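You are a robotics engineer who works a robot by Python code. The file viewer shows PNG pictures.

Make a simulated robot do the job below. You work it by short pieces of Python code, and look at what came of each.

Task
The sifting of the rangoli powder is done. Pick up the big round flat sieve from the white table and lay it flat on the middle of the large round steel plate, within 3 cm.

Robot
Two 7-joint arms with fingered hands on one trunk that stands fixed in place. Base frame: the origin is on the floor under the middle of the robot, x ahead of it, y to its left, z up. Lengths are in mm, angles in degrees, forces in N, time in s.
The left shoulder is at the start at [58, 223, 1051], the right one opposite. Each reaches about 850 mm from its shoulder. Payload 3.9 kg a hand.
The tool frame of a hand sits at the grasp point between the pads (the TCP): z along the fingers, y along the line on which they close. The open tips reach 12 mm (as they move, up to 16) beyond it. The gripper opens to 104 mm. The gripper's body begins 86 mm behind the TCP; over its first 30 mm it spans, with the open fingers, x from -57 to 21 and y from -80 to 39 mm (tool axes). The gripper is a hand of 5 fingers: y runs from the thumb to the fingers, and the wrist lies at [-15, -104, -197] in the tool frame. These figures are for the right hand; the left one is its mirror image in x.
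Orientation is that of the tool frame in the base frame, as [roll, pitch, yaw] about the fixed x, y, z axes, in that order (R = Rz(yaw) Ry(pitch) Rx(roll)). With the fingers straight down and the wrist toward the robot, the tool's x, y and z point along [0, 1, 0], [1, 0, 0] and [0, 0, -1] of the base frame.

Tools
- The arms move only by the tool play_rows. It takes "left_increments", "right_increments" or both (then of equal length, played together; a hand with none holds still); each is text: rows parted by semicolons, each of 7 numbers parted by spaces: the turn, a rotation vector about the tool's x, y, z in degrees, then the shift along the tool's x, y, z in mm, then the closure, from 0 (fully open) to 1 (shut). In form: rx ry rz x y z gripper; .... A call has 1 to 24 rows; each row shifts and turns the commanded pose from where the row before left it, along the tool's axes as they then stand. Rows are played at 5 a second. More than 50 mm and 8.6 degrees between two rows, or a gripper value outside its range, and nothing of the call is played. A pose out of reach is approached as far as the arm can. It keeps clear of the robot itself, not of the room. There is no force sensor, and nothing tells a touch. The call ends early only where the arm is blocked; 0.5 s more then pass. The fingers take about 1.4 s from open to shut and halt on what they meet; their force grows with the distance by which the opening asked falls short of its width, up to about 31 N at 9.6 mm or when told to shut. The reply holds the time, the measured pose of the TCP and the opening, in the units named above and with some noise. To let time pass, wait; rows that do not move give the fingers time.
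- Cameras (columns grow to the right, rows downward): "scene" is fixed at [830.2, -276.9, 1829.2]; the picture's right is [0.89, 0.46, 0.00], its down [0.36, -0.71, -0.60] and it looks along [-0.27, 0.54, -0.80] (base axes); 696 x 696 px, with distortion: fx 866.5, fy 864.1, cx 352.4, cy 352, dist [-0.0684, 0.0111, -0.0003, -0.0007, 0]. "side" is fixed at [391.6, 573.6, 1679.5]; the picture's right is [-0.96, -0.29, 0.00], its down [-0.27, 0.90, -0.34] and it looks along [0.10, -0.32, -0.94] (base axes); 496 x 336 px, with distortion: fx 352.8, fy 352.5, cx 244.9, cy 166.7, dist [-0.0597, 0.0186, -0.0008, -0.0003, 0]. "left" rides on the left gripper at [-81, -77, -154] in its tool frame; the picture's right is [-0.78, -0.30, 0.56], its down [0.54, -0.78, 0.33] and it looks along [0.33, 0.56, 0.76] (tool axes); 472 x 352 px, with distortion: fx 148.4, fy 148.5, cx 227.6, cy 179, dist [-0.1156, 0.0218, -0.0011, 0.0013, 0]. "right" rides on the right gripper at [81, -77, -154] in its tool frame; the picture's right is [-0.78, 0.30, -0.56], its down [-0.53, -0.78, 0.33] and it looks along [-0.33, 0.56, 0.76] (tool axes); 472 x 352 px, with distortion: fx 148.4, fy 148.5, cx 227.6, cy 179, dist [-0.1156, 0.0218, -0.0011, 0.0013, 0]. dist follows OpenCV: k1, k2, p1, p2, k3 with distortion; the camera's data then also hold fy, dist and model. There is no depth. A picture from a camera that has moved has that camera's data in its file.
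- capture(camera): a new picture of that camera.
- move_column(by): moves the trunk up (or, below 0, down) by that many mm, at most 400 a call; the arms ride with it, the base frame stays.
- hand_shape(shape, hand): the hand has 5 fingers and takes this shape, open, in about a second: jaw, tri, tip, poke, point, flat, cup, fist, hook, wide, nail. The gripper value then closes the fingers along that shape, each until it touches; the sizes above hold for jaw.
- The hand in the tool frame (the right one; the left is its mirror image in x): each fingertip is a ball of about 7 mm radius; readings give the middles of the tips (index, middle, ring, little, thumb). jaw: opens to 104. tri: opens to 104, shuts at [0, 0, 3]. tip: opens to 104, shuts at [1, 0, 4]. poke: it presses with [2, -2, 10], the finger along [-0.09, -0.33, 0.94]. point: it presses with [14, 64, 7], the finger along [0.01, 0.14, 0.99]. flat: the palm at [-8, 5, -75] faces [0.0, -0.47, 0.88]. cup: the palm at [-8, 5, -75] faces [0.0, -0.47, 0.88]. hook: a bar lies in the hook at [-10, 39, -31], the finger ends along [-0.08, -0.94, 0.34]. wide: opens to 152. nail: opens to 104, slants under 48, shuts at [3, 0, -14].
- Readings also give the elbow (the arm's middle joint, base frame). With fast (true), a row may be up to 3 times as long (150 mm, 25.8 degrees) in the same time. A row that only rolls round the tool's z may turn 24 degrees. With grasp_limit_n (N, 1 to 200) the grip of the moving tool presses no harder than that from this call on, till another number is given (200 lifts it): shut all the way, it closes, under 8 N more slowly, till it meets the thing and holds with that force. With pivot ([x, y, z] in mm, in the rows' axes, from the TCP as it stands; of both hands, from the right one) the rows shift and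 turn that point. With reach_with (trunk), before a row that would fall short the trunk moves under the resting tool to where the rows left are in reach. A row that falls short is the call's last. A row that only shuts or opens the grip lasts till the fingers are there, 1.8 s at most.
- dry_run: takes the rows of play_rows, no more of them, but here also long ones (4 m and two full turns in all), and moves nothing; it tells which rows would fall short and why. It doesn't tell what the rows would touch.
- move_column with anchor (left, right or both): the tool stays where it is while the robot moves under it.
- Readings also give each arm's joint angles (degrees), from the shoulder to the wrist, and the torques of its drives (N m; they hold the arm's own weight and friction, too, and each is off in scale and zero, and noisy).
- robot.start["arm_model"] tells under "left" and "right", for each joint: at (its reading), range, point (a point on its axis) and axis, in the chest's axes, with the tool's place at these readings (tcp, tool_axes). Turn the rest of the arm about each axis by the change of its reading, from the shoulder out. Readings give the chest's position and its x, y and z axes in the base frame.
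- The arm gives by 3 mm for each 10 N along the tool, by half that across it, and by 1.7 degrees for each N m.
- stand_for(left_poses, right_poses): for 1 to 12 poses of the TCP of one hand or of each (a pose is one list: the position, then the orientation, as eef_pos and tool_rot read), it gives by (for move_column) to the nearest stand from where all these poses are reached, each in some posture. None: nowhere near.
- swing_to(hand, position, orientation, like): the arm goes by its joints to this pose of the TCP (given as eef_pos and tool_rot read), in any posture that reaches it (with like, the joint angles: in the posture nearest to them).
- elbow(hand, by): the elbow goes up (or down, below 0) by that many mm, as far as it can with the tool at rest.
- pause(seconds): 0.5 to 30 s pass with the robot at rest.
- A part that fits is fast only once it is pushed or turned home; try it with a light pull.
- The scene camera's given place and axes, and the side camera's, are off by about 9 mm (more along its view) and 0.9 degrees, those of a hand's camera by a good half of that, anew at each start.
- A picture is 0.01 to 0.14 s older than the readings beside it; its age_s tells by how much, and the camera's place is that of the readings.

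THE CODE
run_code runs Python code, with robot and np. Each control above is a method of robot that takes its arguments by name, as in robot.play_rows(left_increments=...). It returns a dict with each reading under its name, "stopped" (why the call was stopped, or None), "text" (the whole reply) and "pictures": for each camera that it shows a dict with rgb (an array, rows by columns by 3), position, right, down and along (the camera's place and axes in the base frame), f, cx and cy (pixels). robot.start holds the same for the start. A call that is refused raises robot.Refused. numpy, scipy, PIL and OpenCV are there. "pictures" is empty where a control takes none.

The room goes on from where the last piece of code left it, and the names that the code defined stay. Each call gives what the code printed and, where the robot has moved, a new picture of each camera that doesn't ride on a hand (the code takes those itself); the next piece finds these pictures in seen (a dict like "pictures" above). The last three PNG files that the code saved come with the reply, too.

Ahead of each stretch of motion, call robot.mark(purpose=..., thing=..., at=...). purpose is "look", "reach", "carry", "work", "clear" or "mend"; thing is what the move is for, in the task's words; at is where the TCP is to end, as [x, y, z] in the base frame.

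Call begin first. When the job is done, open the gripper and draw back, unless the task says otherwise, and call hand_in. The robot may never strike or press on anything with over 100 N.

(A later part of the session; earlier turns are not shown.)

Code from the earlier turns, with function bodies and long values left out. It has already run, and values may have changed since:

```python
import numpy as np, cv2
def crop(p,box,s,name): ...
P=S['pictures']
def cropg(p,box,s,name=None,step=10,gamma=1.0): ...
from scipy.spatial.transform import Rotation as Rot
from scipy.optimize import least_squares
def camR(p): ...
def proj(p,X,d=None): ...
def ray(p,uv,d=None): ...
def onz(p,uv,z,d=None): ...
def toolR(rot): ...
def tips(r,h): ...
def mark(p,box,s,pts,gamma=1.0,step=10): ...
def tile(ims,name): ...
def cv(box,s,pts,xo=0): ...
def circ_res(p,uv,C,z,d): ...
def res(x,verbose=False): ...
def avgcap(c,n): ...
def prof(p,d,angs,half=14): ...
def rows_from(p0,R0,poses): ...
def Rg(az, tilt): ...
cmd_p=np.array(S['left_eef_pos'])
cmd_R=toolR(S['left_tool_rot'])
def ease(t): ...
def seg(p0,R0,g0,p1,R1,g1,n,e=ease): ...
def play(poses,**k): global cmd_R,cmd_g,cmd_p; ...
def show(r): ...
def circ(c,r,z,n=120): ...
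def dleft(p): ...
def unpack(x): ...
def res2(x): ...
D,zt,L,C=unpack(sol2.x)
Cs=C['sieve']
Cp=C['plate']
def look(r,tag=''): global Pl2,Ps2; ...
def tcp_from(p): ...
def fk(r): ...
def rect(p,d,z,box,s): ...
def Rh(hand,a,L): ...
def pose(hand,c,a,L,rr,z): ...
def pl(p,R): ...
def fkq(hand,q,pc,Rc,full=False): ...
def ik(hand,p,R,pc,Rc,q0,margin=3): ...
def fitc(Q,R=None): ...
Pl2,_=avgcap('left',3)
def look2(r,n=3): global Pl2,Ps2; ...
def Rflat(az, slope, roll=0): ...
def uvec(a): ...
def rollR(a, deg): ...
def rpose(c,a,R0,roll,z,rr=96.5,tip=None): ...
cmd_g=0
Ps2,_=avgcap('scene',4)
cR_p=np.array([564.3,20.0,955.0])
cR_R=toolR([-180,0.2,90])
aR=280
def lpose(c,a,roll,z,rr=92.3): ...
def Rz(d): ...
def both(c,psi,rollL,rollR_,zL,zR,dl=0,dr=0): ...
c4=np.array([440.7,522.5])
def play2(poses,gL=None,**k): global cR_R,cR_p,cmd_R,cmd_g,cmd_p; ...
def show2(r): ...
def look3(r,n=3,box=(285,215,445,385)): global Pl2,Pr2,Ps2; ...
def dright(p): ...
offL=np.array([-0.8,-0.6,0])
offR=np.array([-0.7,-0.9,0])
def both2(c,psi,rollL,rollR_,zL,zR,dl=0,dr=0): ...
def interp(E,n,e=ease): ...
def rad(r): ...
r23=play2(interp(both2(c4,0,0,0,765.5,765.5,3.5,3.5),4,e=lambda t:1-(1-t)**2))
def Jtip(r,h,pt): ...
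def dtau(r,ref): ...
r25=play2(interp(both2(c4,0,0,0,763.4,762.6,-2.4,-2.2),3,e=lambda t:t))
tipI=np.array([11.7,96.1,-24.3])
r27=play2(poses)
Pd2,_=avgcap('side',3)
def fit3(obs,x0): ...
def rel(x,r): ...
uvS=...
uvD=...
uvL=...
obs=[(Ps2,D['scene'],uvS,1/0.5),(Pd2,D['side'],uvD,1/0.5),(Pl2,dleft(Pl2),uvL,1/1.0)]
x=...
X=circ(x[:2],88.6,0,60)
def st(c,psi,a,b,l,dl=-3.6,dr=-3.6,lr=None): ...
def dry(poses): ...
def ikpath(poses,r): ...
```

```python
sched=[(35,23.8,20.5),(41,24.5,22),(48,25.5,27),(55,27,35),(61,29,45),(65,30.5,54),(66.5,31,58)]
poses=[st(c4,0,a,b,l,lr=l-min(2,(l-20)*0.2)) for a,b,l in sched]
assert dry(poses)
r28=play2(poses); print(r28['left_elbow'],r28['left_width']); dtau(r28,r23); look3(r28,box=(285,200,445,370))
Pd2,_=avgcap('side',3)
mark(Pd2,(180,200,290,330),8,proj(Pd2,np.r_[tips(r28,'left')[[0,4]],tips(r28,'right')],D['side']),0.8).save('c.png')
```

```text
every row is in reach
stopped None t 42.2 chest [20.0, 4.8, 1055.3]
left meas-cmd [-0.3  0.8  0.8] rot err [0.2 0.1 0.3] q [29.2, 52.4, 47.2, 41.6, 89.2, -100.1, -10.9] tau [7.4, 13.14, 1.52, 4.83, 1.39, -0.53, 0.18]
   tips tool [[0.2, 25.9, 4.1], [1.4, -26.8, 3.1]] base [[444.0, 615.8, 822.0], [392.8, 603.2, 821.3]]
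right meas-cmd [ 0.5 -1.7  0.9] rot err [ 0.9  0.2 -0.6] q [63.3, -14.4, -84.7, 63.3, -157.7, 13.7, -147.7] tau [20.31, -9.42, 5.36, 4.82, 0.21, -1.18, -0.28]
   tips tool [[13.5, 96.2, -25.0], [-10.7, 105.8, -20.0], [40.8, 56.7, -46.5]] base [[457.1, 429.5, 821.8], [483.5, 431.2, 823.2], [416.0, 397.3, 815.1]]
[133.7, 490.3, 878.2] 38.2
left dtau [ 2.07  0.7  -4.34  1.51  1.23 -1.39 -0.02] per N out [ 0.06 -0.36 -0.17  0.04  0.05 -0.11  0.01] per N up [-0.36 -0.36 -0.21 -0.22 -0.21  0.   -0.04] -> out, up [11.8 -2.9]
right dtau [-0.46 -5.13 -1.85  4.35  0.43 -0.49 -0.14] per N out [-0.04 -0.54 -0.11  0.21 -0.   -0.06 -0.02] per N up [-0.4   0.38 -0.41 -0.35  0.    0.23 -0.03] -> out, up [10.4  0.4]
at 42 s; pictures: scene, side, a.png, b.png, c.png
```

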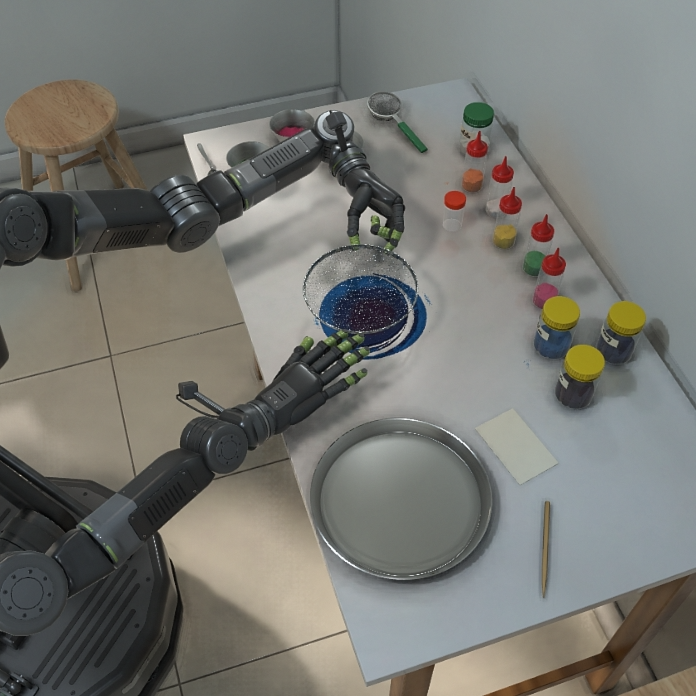

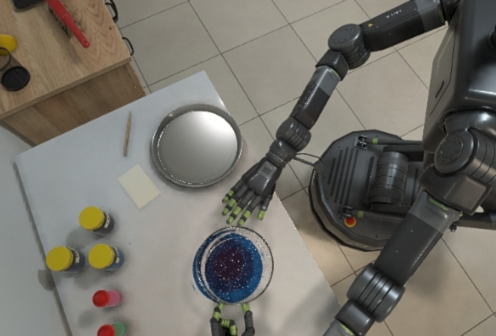

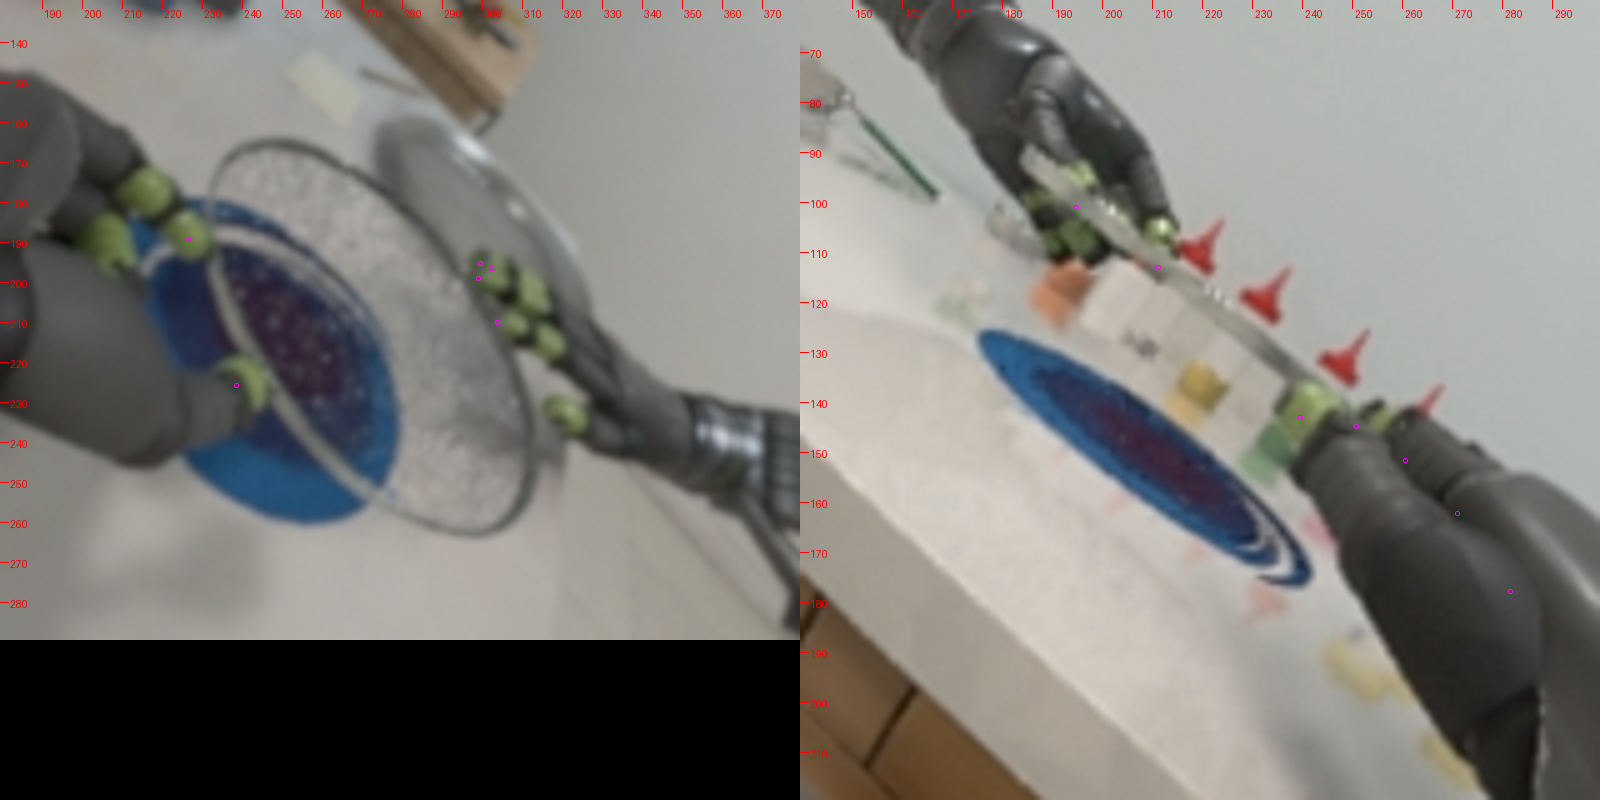

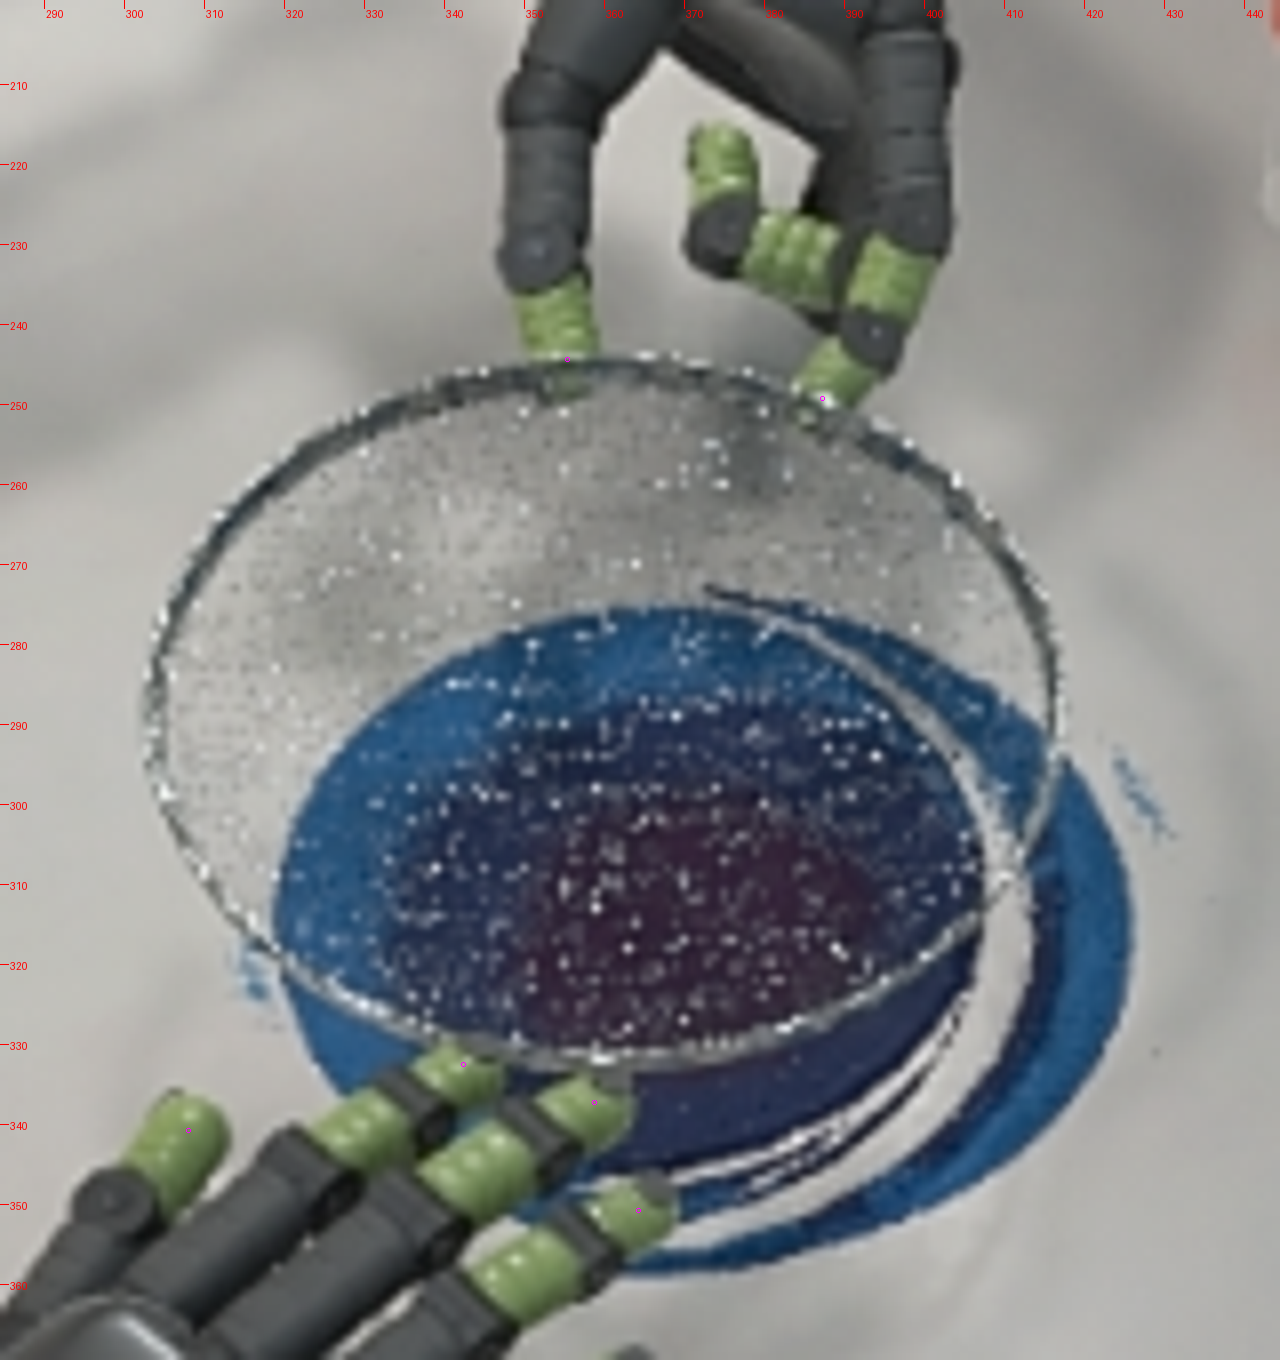

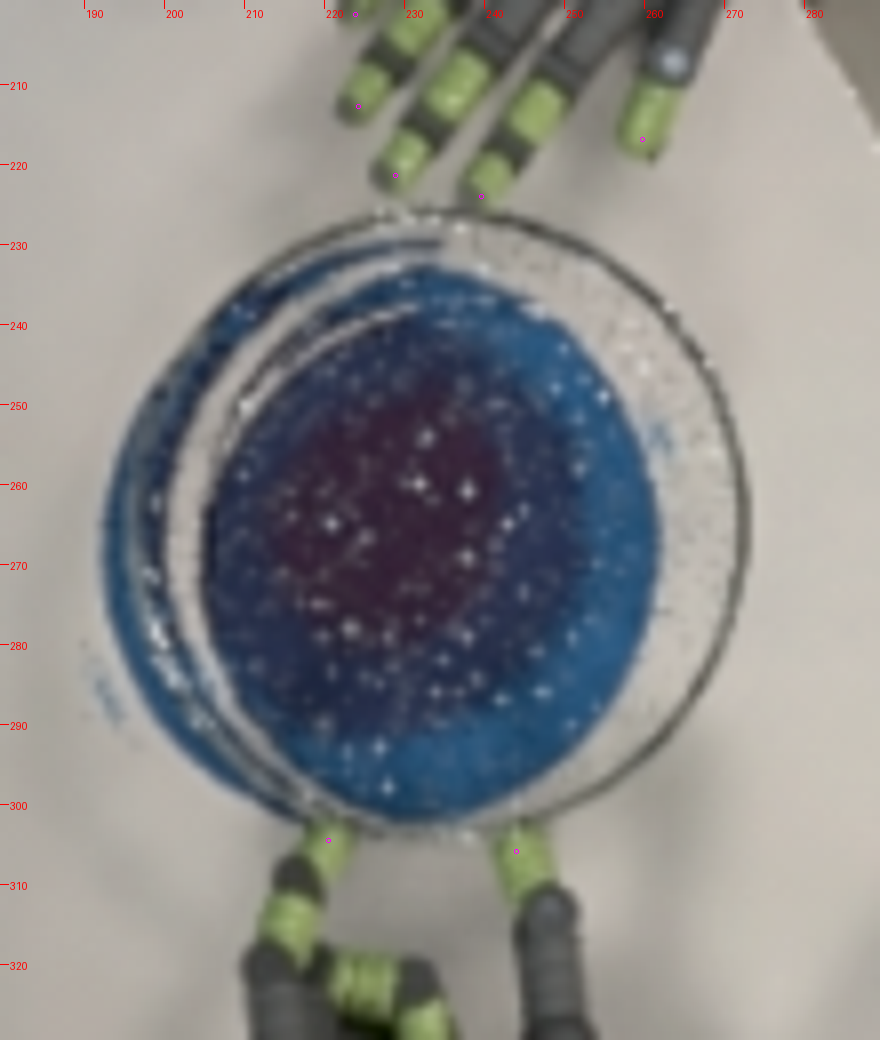

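```python
uvS=cv((285,200),8,[(147,715),(160,620),(215,530),(305,440),(410,388),(487,366),(645,356),(750,372),(825,398),(910,443),(957,480),(1035,590),(1056,700),(1045,800),(990,900),(880,982),(785,1028),(700,1047),(597,1052),(450,1036),(345,995),(250,935),(165,792)])
uvD=cv((180,200),8,[(440,212),(540,230),(630,280),(700,370),(740,480),(742,560),(715,670),(660,750),(590,800),(470,835),(380,830),(260,770),(175,680),(135,560),(140,430),(190,335),(260,265),(340,222)])
x,fn=fit3([(Ps2,D['scene'],uvS,2),(Pd2,D['side'],uvD,2)],np.r_[c4,825,0,0]); print(x,np.abs(fn).mean()); rel(x,r28)
fl=cv((290,400),5,[(545,162),(680,185),(800,245),(905,360),(955,500),(945,620),(890,725),(830,790),(720,852),(620,877),(500,877),(390,850),(270,780),(185,660),(152,510),(175,380),(260,260),(400,185)])
print('plate floor edge',fitc(onz(P['scene'],fl,zt+2,D['scene'])[:,:2]))
cT=Cp[:2]-(x[:2]-c4); print(cT)
n=22; psi=-18
def smooth(t,a=0.3):
    # trapezoid speed profile with soft ends
    tt=np.linspace(0,1,501); v=np.minimum(1,np.minimum(tt,1-tt)/a); v=v*v*(3-2*v); s=np.cumsum(v); return np.interp(t,tt,(s-s[0])/(s[-1]-s[0]))
poses=[st(c4+(cT-c4)*s,psi*s,66.5,31,58+3*np.sin(np.pi*s),lr=56+5*np.sin(np.pi*s)) for s in smooth(np.arange(1,n+1)/n)]
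print(dry(poses))
```

```text
[441.21 521.47 826.16   0.    -0.04] 0.7073971066922619
ball height over rim line [-7.5 -7.8 -1.1  0.3] radial beyond rim line [ 5.6  6.2  4.8 11.2]
plate floor edge (array([639.32, 243.39, 110.98]), np.float64(1.5631808311467097))
[638.35 245.23]
every row is in reach
True
at 42 s; pictures: scene, side
```

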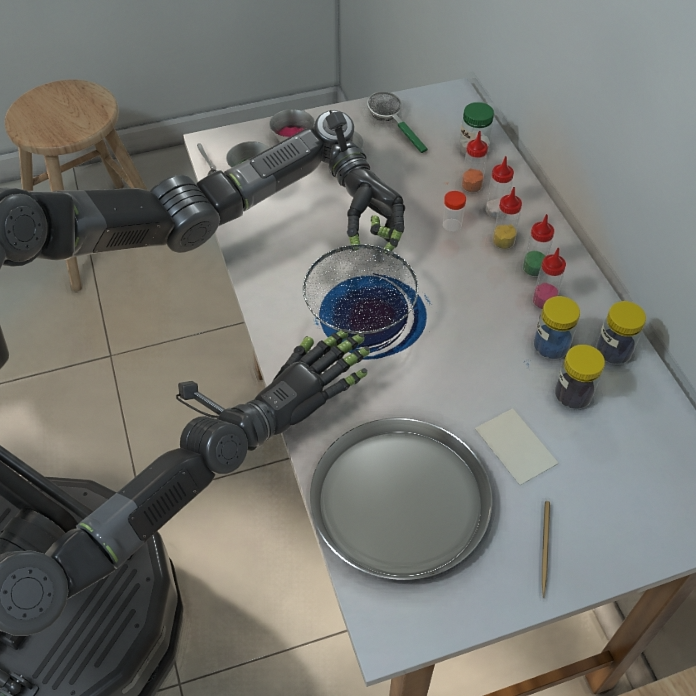

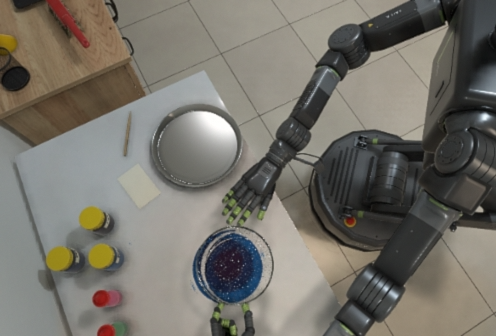

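```python
robot.mark(purpose='carry',thing='big round flat sieve',at=[float(v) for v in st(cT,psi,32,0,5)[0]])
poses=[st(c4+(cT-c4)*s,psi*s,66.5-16*s,31+1.5*np.sin(np.pi*s/2),58-6*s+3*np.sin(np.pi*s),lr=56+5*np.sin(np.pi*s)) for s in smooth(np.arange(1,n+1)/n)]
assert dry(poses)
r29=play2(poses); print(r29['left_elbow'],r29['left_width']); look3(r29,box=(310,380,510,590))
Pd2,_=avgcap('side',3)
mark(Pd2,(140,80,260,215),8,proj(Pd2,np.r_[tips(r29,'left')[[0,4]],tips(r29,'right')],D['side']),0.8).save('c.png')
```

```text
every row is in reach
stopped None t 47.1 chest [21.2, 2.6, 1057.6]
left meas-cmd [ 0.8 -0.3  3.4] rot err [-0.1  0.1  0.3] q [55.5, 28.1, 10.6, 55.0, 69.9, -84.3, -2.5] tau [14.72, 2.74, 1.26, 5.47, 1.65, -0.14, 0.19]
   tips tool [[0.3, 26.1, 2.8], [0.6, -27.9, 3.0]] base [[671.2, 333.3, 819.2], [617.2, 335.8, 818.9]]
right meas-cmd [-0.6 -1.5  0.8] rot err [0.9 0.2 0.1] q [63.6, 21.1, -76.6, 82.3, -155.7, 10.6, -144.3] tau [24.36, -3.37, 6.11, 3.24, 0.27, -1.02, -0.14]
   tips tool [[11.1, 95.8, -24.2], [-10.7, 105.8, -20.0], [40.8, 56.7, -46.5]] base [[626.1, 151.4, 820.5], [649.8, 146.3, 822.8], [575.3, 134.3, 814.4]]
[280.1, 382.1, 865.1] 42.1
at 47 s; pictures: scene, side, a.png, b.png, c.png
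```

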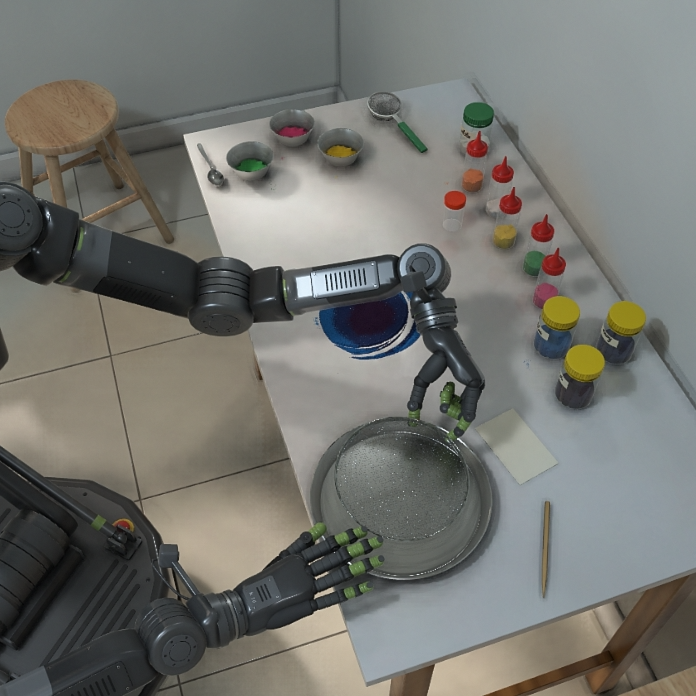

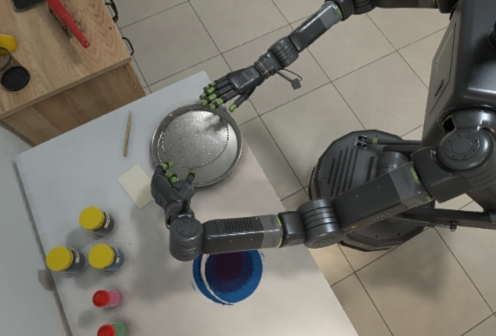

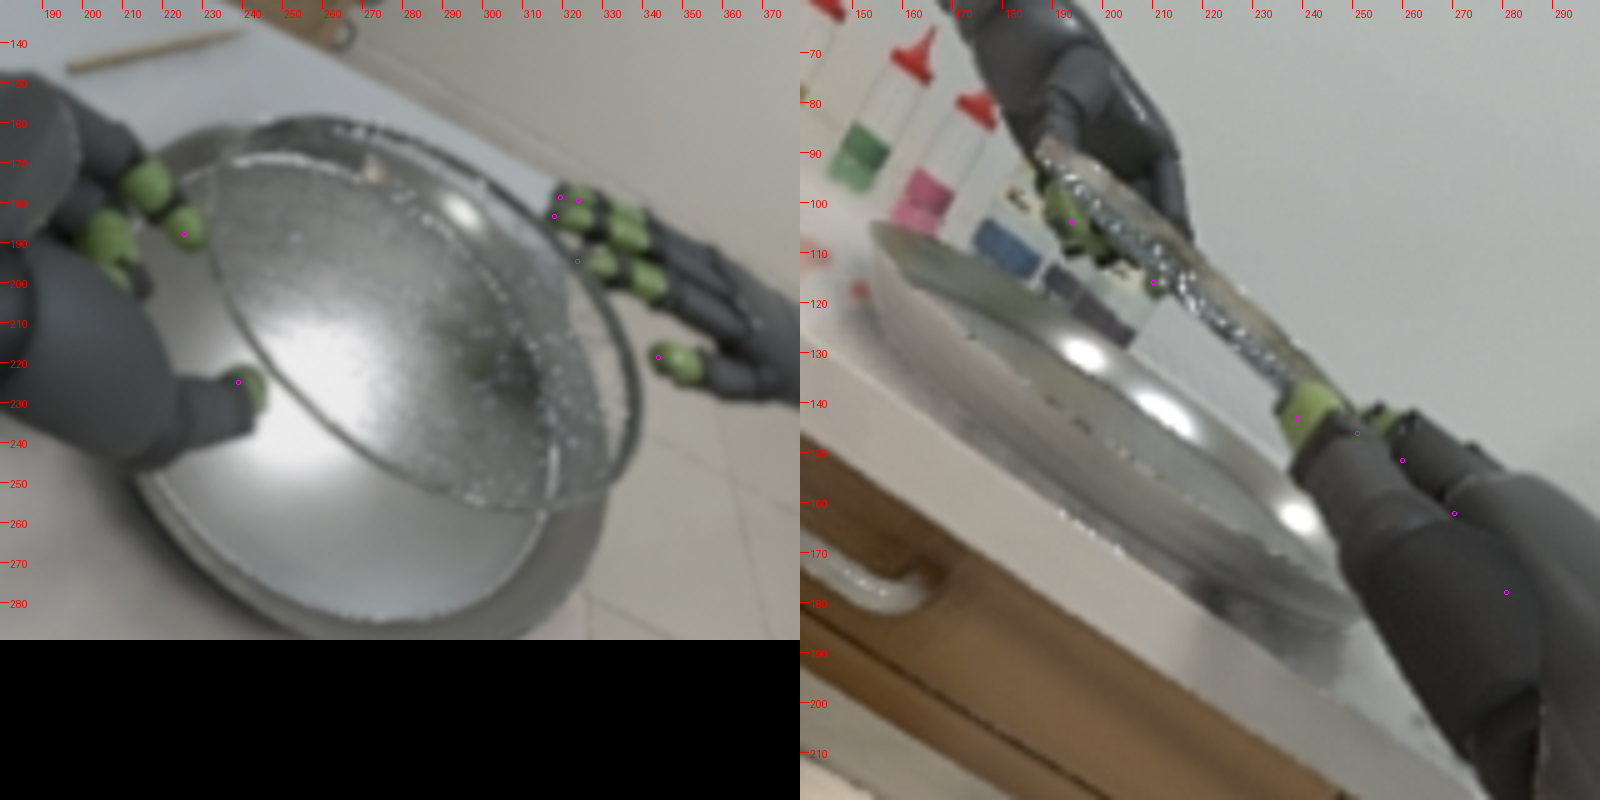

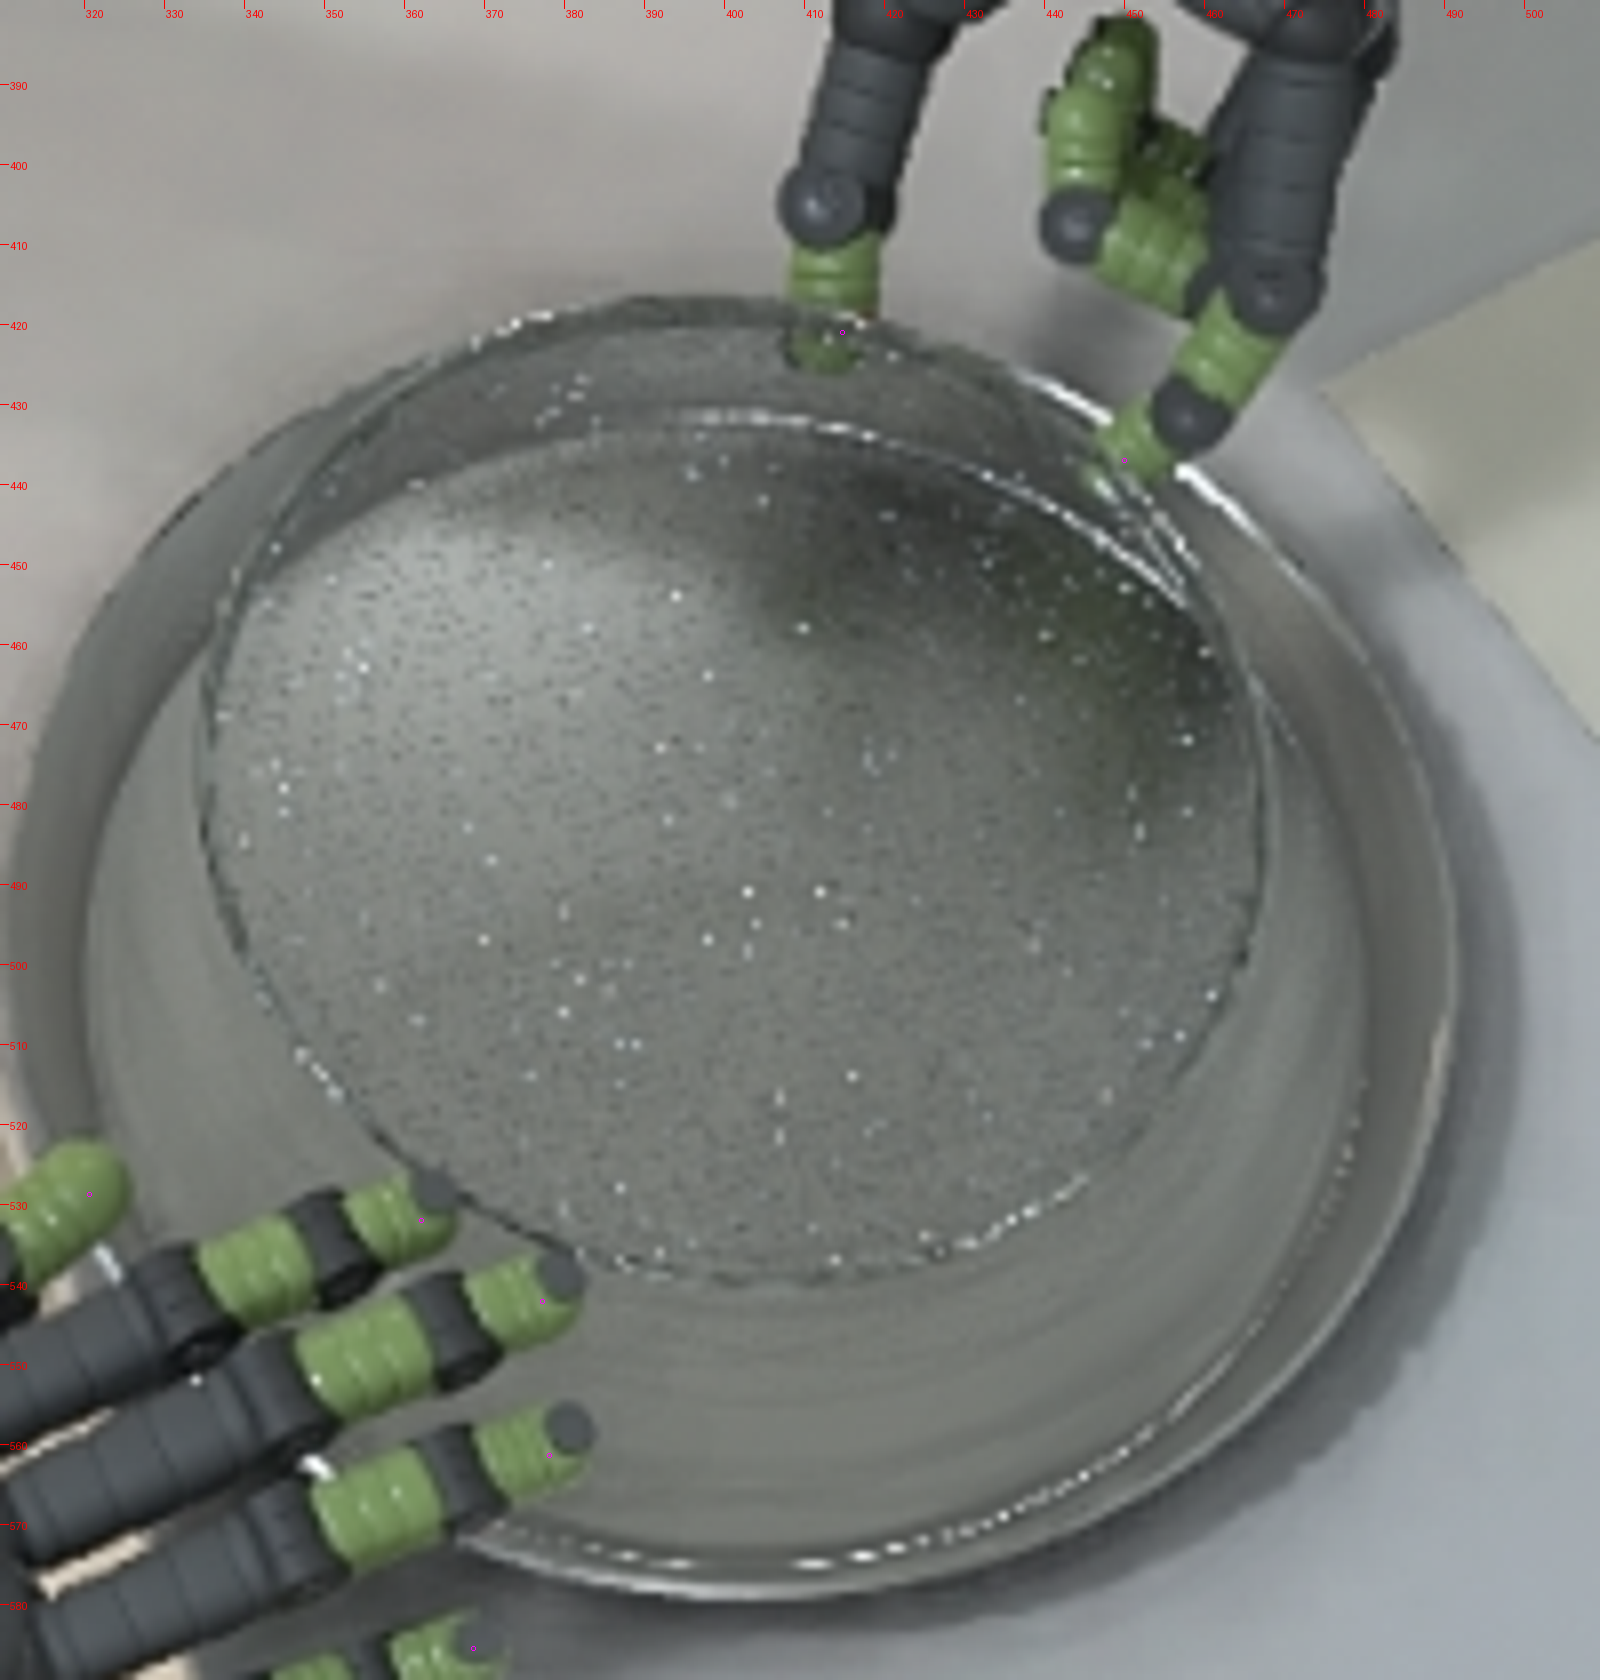

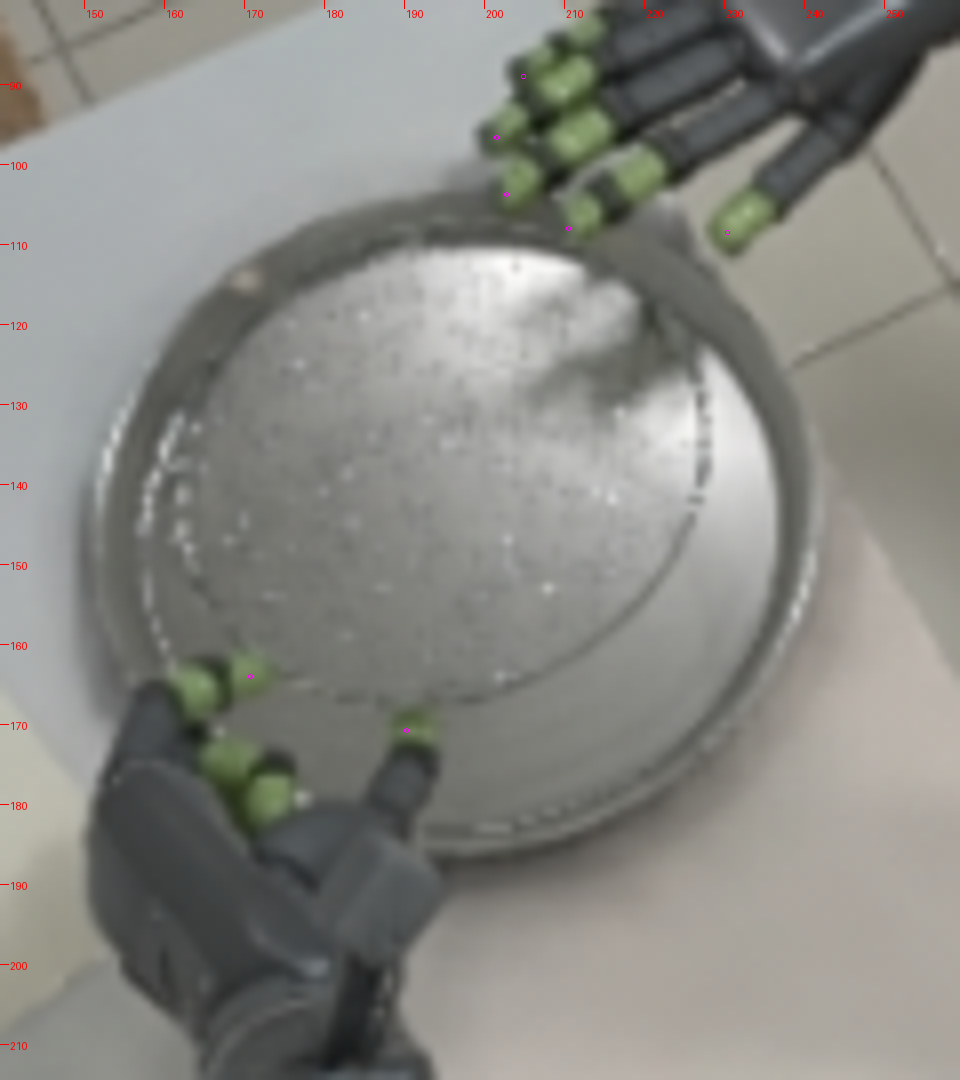

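```python
uvS=cv((310,380),8,[(200,780),(207,680),(240,580),(300,480),(400,385),(480,338),(545,316),(680,299),(850,320),(960,360),(1130,485),(1190,550),(1250,680),(1268,800),(1243,960),(1190,1070),(1080,1182),(1020,1215),(930,1255),(780,1283),(625,1266),(480,1212),(380,1140),(320,1072),(240,945),(208,850)])
uvD=cv((140,80),8,[(183,495),(188,550),(225,620),(300,683),(420,706),(500,692),(590,645),(660,570),(697,500),(703,430),(695,370)])
uvL=cv((180,130),4,[(210,250),(240,330),(310,410),(400,470),(480,500),(550,510),(610,485),(637,410),(622,330),(560,245),(487,185),(410,140),(320,120),(250,135),(215,180)])
x,fn=fit3([(Ps2,D['scene'],uvS,2),(Pd2,D['side'],uvD,2),(Pl2,dleft(Pl2),uvL,1)],np.r_[Cp[:2],825,0,0]); print(x,np.abs(fn).mean()); rel(x,r29)
tRf=np.array(r29['right_fingertips']); tLf=np.array(r29['left_fingertips']); print(tRf,tLf)
fd=np.array([0,0.883,0.469])
SR=[]
for i,t in enumerate(tRf):
    d=fd if i<4 else (t-np.array([22,-35,-100.]))/np.linalg.norm(t-np.array([22,-35,-100.]))
    for s in range(0,91,6): SR.append((t-d*s,(7 if s<12 else 8.5 if s<35 else 10)+(1.2 if i==4 else 0)+(3 if (i==4 and s>55) else 0),i))
SL=[(tLf[0],7,0),(tLf[4],8,4)]+[(np.array([tLf[0][0],tLf[0][1]+s*.3,3-s]),9,0) for s in (15,30,45)]+[(np.array([0,tLf[4][1]-s*.15,3-s]),10,4) for s in (15,30,45)]
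for x_,z_ in ((10,-33),(26,-40),(42,-47)):
    for y_ in (0,15,30): SL.append((np.array([x_,y_,z_]),9.5,2))
prof_=np.array([[r_,761.5] for r_ in range(0,111,2)]+[[110+13*t,761.5+18*t] for t in np.linspace(0,1,12)]+[[124.5,779]]+[[r_,760.3] for r_ in range(125,330,2)])
def clear(p,R,SS):
    out={}
    for t,rr,i in SS:
        X=p+R@t
        if X[0]+X[1]<690: continue
        dd=np.min(np.hypot(prof_[:,0]-np.linalg.norm(X[:2]-Cp[:2]),prof_[:,1]-X[2]))-rr; out[i]=min(out.get(i,99),dd)
    return {k:round(float(v),1) for k,v in out.items()}
def spin(pR,RR,deg,a):
    tp=pR+RR@tipI; R=Rot.from_rotvec(-uvec(a)*np.radians(deg)).as_matrix()@RR; return tp-R@tipI,R
for sh in (0,6):
  cc=cT+sh*uvec(82)
  for roll in (5,-5,-12):
    for sp in (0,-8):
        for zb in (780,776,772):
            pL,RL,pR,RR=both(cc,psi,25,roll,770,zb,-3.6,-3.6); pR,RR=spin(pR,RR,sp,aR+psi)
            print(sh,roll,sp,zb,clear(pR,RR,SR))
  for a in (35,28,20): print('left',sh,a,clear(*both(cc,psi,a,0,770,770,-3.6,-3.6)[:2],SL))
```

```text
[637.81 245.27 825.43   0.11  -0.04] 0.6098393364420605
ball height over rim line [ -6.  -12.4  -2.4   2.6] radial beyond rim line [ 5.6  3.7  6.1 11.1]
[[ 11.1  95.8 -24.2]
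 [-10.7 105.8 -20. ]
 [-33.2  96.5 -24.6]
 [-53.5  73.3 -32.6]
 [ 40.8  56.7 -46.5]] [[  0.3  26.1   2.8]
 [  9.3  -4.5 -46.9]
 [ 24.7  -7.2 -56.2]
 [ 37.2  -8.2 -62. ]
 [  0.6 -27.9   3. ]]
Traceback (most recent call last):
  File "code51", line 26, in <module>
    cc=cT+sh*uvec(82)
       ~~^~~~~~~~~~~~
ValueError: operands could not be broadcast together with shapes (2,) (3,)
at 47 s; pictures: none, as the robot has not moved
```

```python
for sh in (0,6):
  cc=cT+sh*uvec(82)[:2]
  for roll in (5,-5,-12):
    for sp in (0,-8):
        print(sh,roll,sp,end=' ')
        for zb in (780,776,772):
            pL,RL,pR,RR=both(cc,psi,25,roll,770,zb,-3.6,-3.6); pR,RR=spin(pR,RR,sp,aR+psi)
            print(zb,clear(pR,RR,SR),end=' ')
        print()
  for a in (35,28,20): print('left',sh,a,clear(*both(cc,psi,a,0,770,770,-3.6,-3.6)[:2],SL))
```

```text
0 5 0 780 {0: -1.0, 1: 1.9, 2: 4.4, 3: 22.7, 4: -1.4} 776 {0: -5.0, 1: -2.1, 2: 0.7, 3: 20.6, 4: -5.2} 772 {0: -8.9, 1: -6.1, 2: -3.2, 3: 18.9, 4: -6.5} 
0 5 -8 780 {0: -3.5, 1: 2.7, 2: 9.2, 3: 26.0, 4: -6.9} 776 {0: -7.4, 1: -1.3, 2: 5.2, 3: 23.3, 4: -4.0} 772 {0: -8.7, 1: -5.3, 2: 1.3, 3: 21.0, 4: -0.9} 
0 -5 0 780 {0: 4.2, 1: 7.3, 2: 8.2, 3: 26.0, 4: 2.3} 776 {0: 0.3, 1: 3.4, 2: 4.8, 3: 23.0, 4: -1.7} 772 {0: -3.7, 1: -0.5, 2: 1.5, 3: 20.3, 4: -5.4} 
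0 -5 -8 780 {0: 1.7, 1: 8.1, 2: 13.4, 3: 30.3, 4: -4.1} 776 {0: -2.3, 1: 4.2, 2: 9.7, 3: 27.0, 4: -7.9} 772 {0: -6.2, 1: 0.3, 2: 6.0, 3: 23.8, 4: -4.4} 
0 -12 0 780 {0: 7.9, 1: 11.0, 2: 10.8, 3: 28.8, 4: 4.9} 776 {0: 4.0, 1: 7.2, 2: 7.5, 3: 25.4, 4: 0.9} 772 {0: 0.1, 1: 3.4, 2: 4.5, 3: 22.1, 4: -3.1} 
0 -12 -8 780 {0: 5.3, 1: 11.8, 2: 15.9, 3: 33.5, 4: -1.8} 776 {0: 1.4, 1: 8.0, 2: 12.4, 3: 29.9, 4: -5.7} 772 {0: -2.4, 1: 4.2, 2: 9.0, 3: 26.4, 4: -6.8} 
left 0 35 {0: 1.9, 4: 0.6, 2: 3.6}
left 0 28 {0: 1.9, 4: 0.6, 2: 7.3}
left 0 20 {0: 2.0, 4: 0.7, 2: 11.6}
6 5 0 780 {0: 0.4, 1: 3.3, 2: 4.9, 3: 18.2, 4: -1.4} 776 {0: -3.6, 1: -0.6, 2: 1.0, 3: 15.7, 4: -4.6} 772 {0: -7.6, 1: -4.6, 2: -2.6, 3: 13.7, 4: -6.7} 
6 5 -8 780 {0: -2.5, 1: 3.8, 2: 9.4, 3: 22.2, 4: -6.3} 776 {0: -6.5, 1: -0.2, 2: 5.5, 3: 19.1, 4: -7.3} 772 {0: -9.4, 1: -4.1, 2: 1.7, 3: 16.4, 4: -5.4} 
6 -5 0 780 {0: 5.9, 1: 9.1, 2: 10.4, 3: 22.7, 4: 3.0} 776 {0: 2.5, 1: 5.7, 2: 6.6, 3: 19.4, 4: -0.6} 772 {0: -1.3, 1: 2.1, 2: 3.0, 3: 16.2, 4: -3.5} 
6 -5 -8 780 {0: 3.6, 1: 9.9, 2: 14.9, 3: 27.6, 4: -3.0} 776 {0: -0.3, 1: 6.3, 2: 11.0, 3: 24.0, 4: -5.6} 772 {0: -4.2, 1: 2.4, 2: 7.3, 3: 20.5, 4: -7.6} 
6 -12 0 780 {0: 9.8, 1: 13.2, 2: 14.1, 3: 26.3, 4: 6.0} 776 {0: 6.4, 1: 9.7, 2: 10.4, 3: 22.7, 4: 2.4} 772 {0: 3.1, 1: 6.5, 2: 6.9, 3: 19.0, 4: -0.8} 
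6 -12 -8 780 {0: 7.4, 1: 13.9, 2: 18.6, 3: 31.5, 4: -0.2} 776 {0: 3.9, 1: 10.4, 2: 14.8, 3: 27.7, 4: -2.8} 772 {0: 0.2, 1: 7.0, 2: 11.2, 3: 24.0, 4: -6.7} 
left 6 35 {0: 1.9, 4: 0.6, 2: 3.9}
left 6 28 {0: 1.9, 4: 0.6, 2: 7.1}
left 6 20 {0: 2.0, 4: 0.7, 2: 10.6}
at 47 s; pictures: none, as the robot has not moved
```

```python
cF=cT+4*uvec(82)[:2]+[0.8,-0.8]
def down(t,rho,zR,a,zL,dl=-3.6,dr=-3.6):
    cc=cT+(cF-cT)*t; ps=psi+2*t
    pL,RL,pR,RR=both(cc,ps,a,rho,zL,zR,dl,dr); pR,RR=spin(pR,RR,4*t,aR+ps)
    cl=(min(clear(pL,RL,SL).values()),min(clear(pR,RR,SR).values()))
    return (pL-offL-[0,0,3.4],RL,pR-offR-[0,0,1.0+1.0*t],RR),cl
plan=[(.03,31.5,819.2,49.5,817.5),(.12,28.5,814,46.5,812.5),(.27,23.5,806.5,42,805),(.43,17.5,798.5,37,796.5),(.58,11.5,791.5,31.5,789),(.72,5.5,786,26,782.5),(.83,-0.5,781.5,21,777.5),(.92,-5.5,778,16.5,774),(.98,-9.5,775.6,13.5,771.8),(1,-11.5,774.5,12,770.8)]
W=[down(*p) for p in plan]; print([w[1] for w in W]); poses=[w[0] for w in W]
print((poses[0][0]-cmd_p).round(1),(poses[0][2]+poses[0][3]@tipI-cR_p-cR_R@tipI).round(1))
assert dry(poses) and min(min(w[1]) for w in W)>0.8
r30=play2(poses); look3(r30,box=(300,390,510,600))
Pd2,_=avgcap('side',3)
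mark(Pd2,(140,80,260,215),8,proj(Pd2,np.r_[tips(r30,'left')[[0,4]],tips(r30,'right')],D['side']),0.8).save('c.png')
```

```text
[(37.5, 23.3), (35.2, 20.2), (29.8, 15.6), (24.1, 11.1), (19.1, 7.6), (13.1, 5.7), (8.2, 4.6), (4.7, 3.6), (2.5, 3.2), (1.6, 3.1)]
[-0.1  0.1 -1.4] [ 0.1  0.1 -1.1]
every row is in reach
stopped None t 49.7 chest [21.0, 2.5, 1057.7]
left meas-cmd [-0.6 -1.8  5.2] rot err [-0.1  0.1 -0. ] q [50.2, 30.1, -6.2, 77.0, 43.7, -79.0, 4.5] tau [12.46, 5.44, 3.93, 4.38, 0.18, 0.5, 0.13]
   tips tool [[0.1, 27.6, 3.3], [-0.1, -28.7, 3.4]] base [[669.6, 335.1, 772.6], [613.3, 335.9, 772.7]]
right meas-cmd [-2.5 -2.1  1. ] rot err [ 0.4 -0.2 -0.1] q [97.3, 10.9, -103.5, 78.0, -112.9, 44.4, -166.3] tau [25.25, 0.84, 7.58, 0.3, -0.2, -0.74, 0.02]
   tips tool [[11.8, 96.3, -24.9], [-9.7, 106.7, -20.5], [40.8, 56.7, -46.5]] base [[628.3, 155.3, 774.8], [652.5, 153.6, 775.8], [579.7, 138.1, 789.7]]
at 50 s; pictures: scene, side, a.png, b.png, c.png
```

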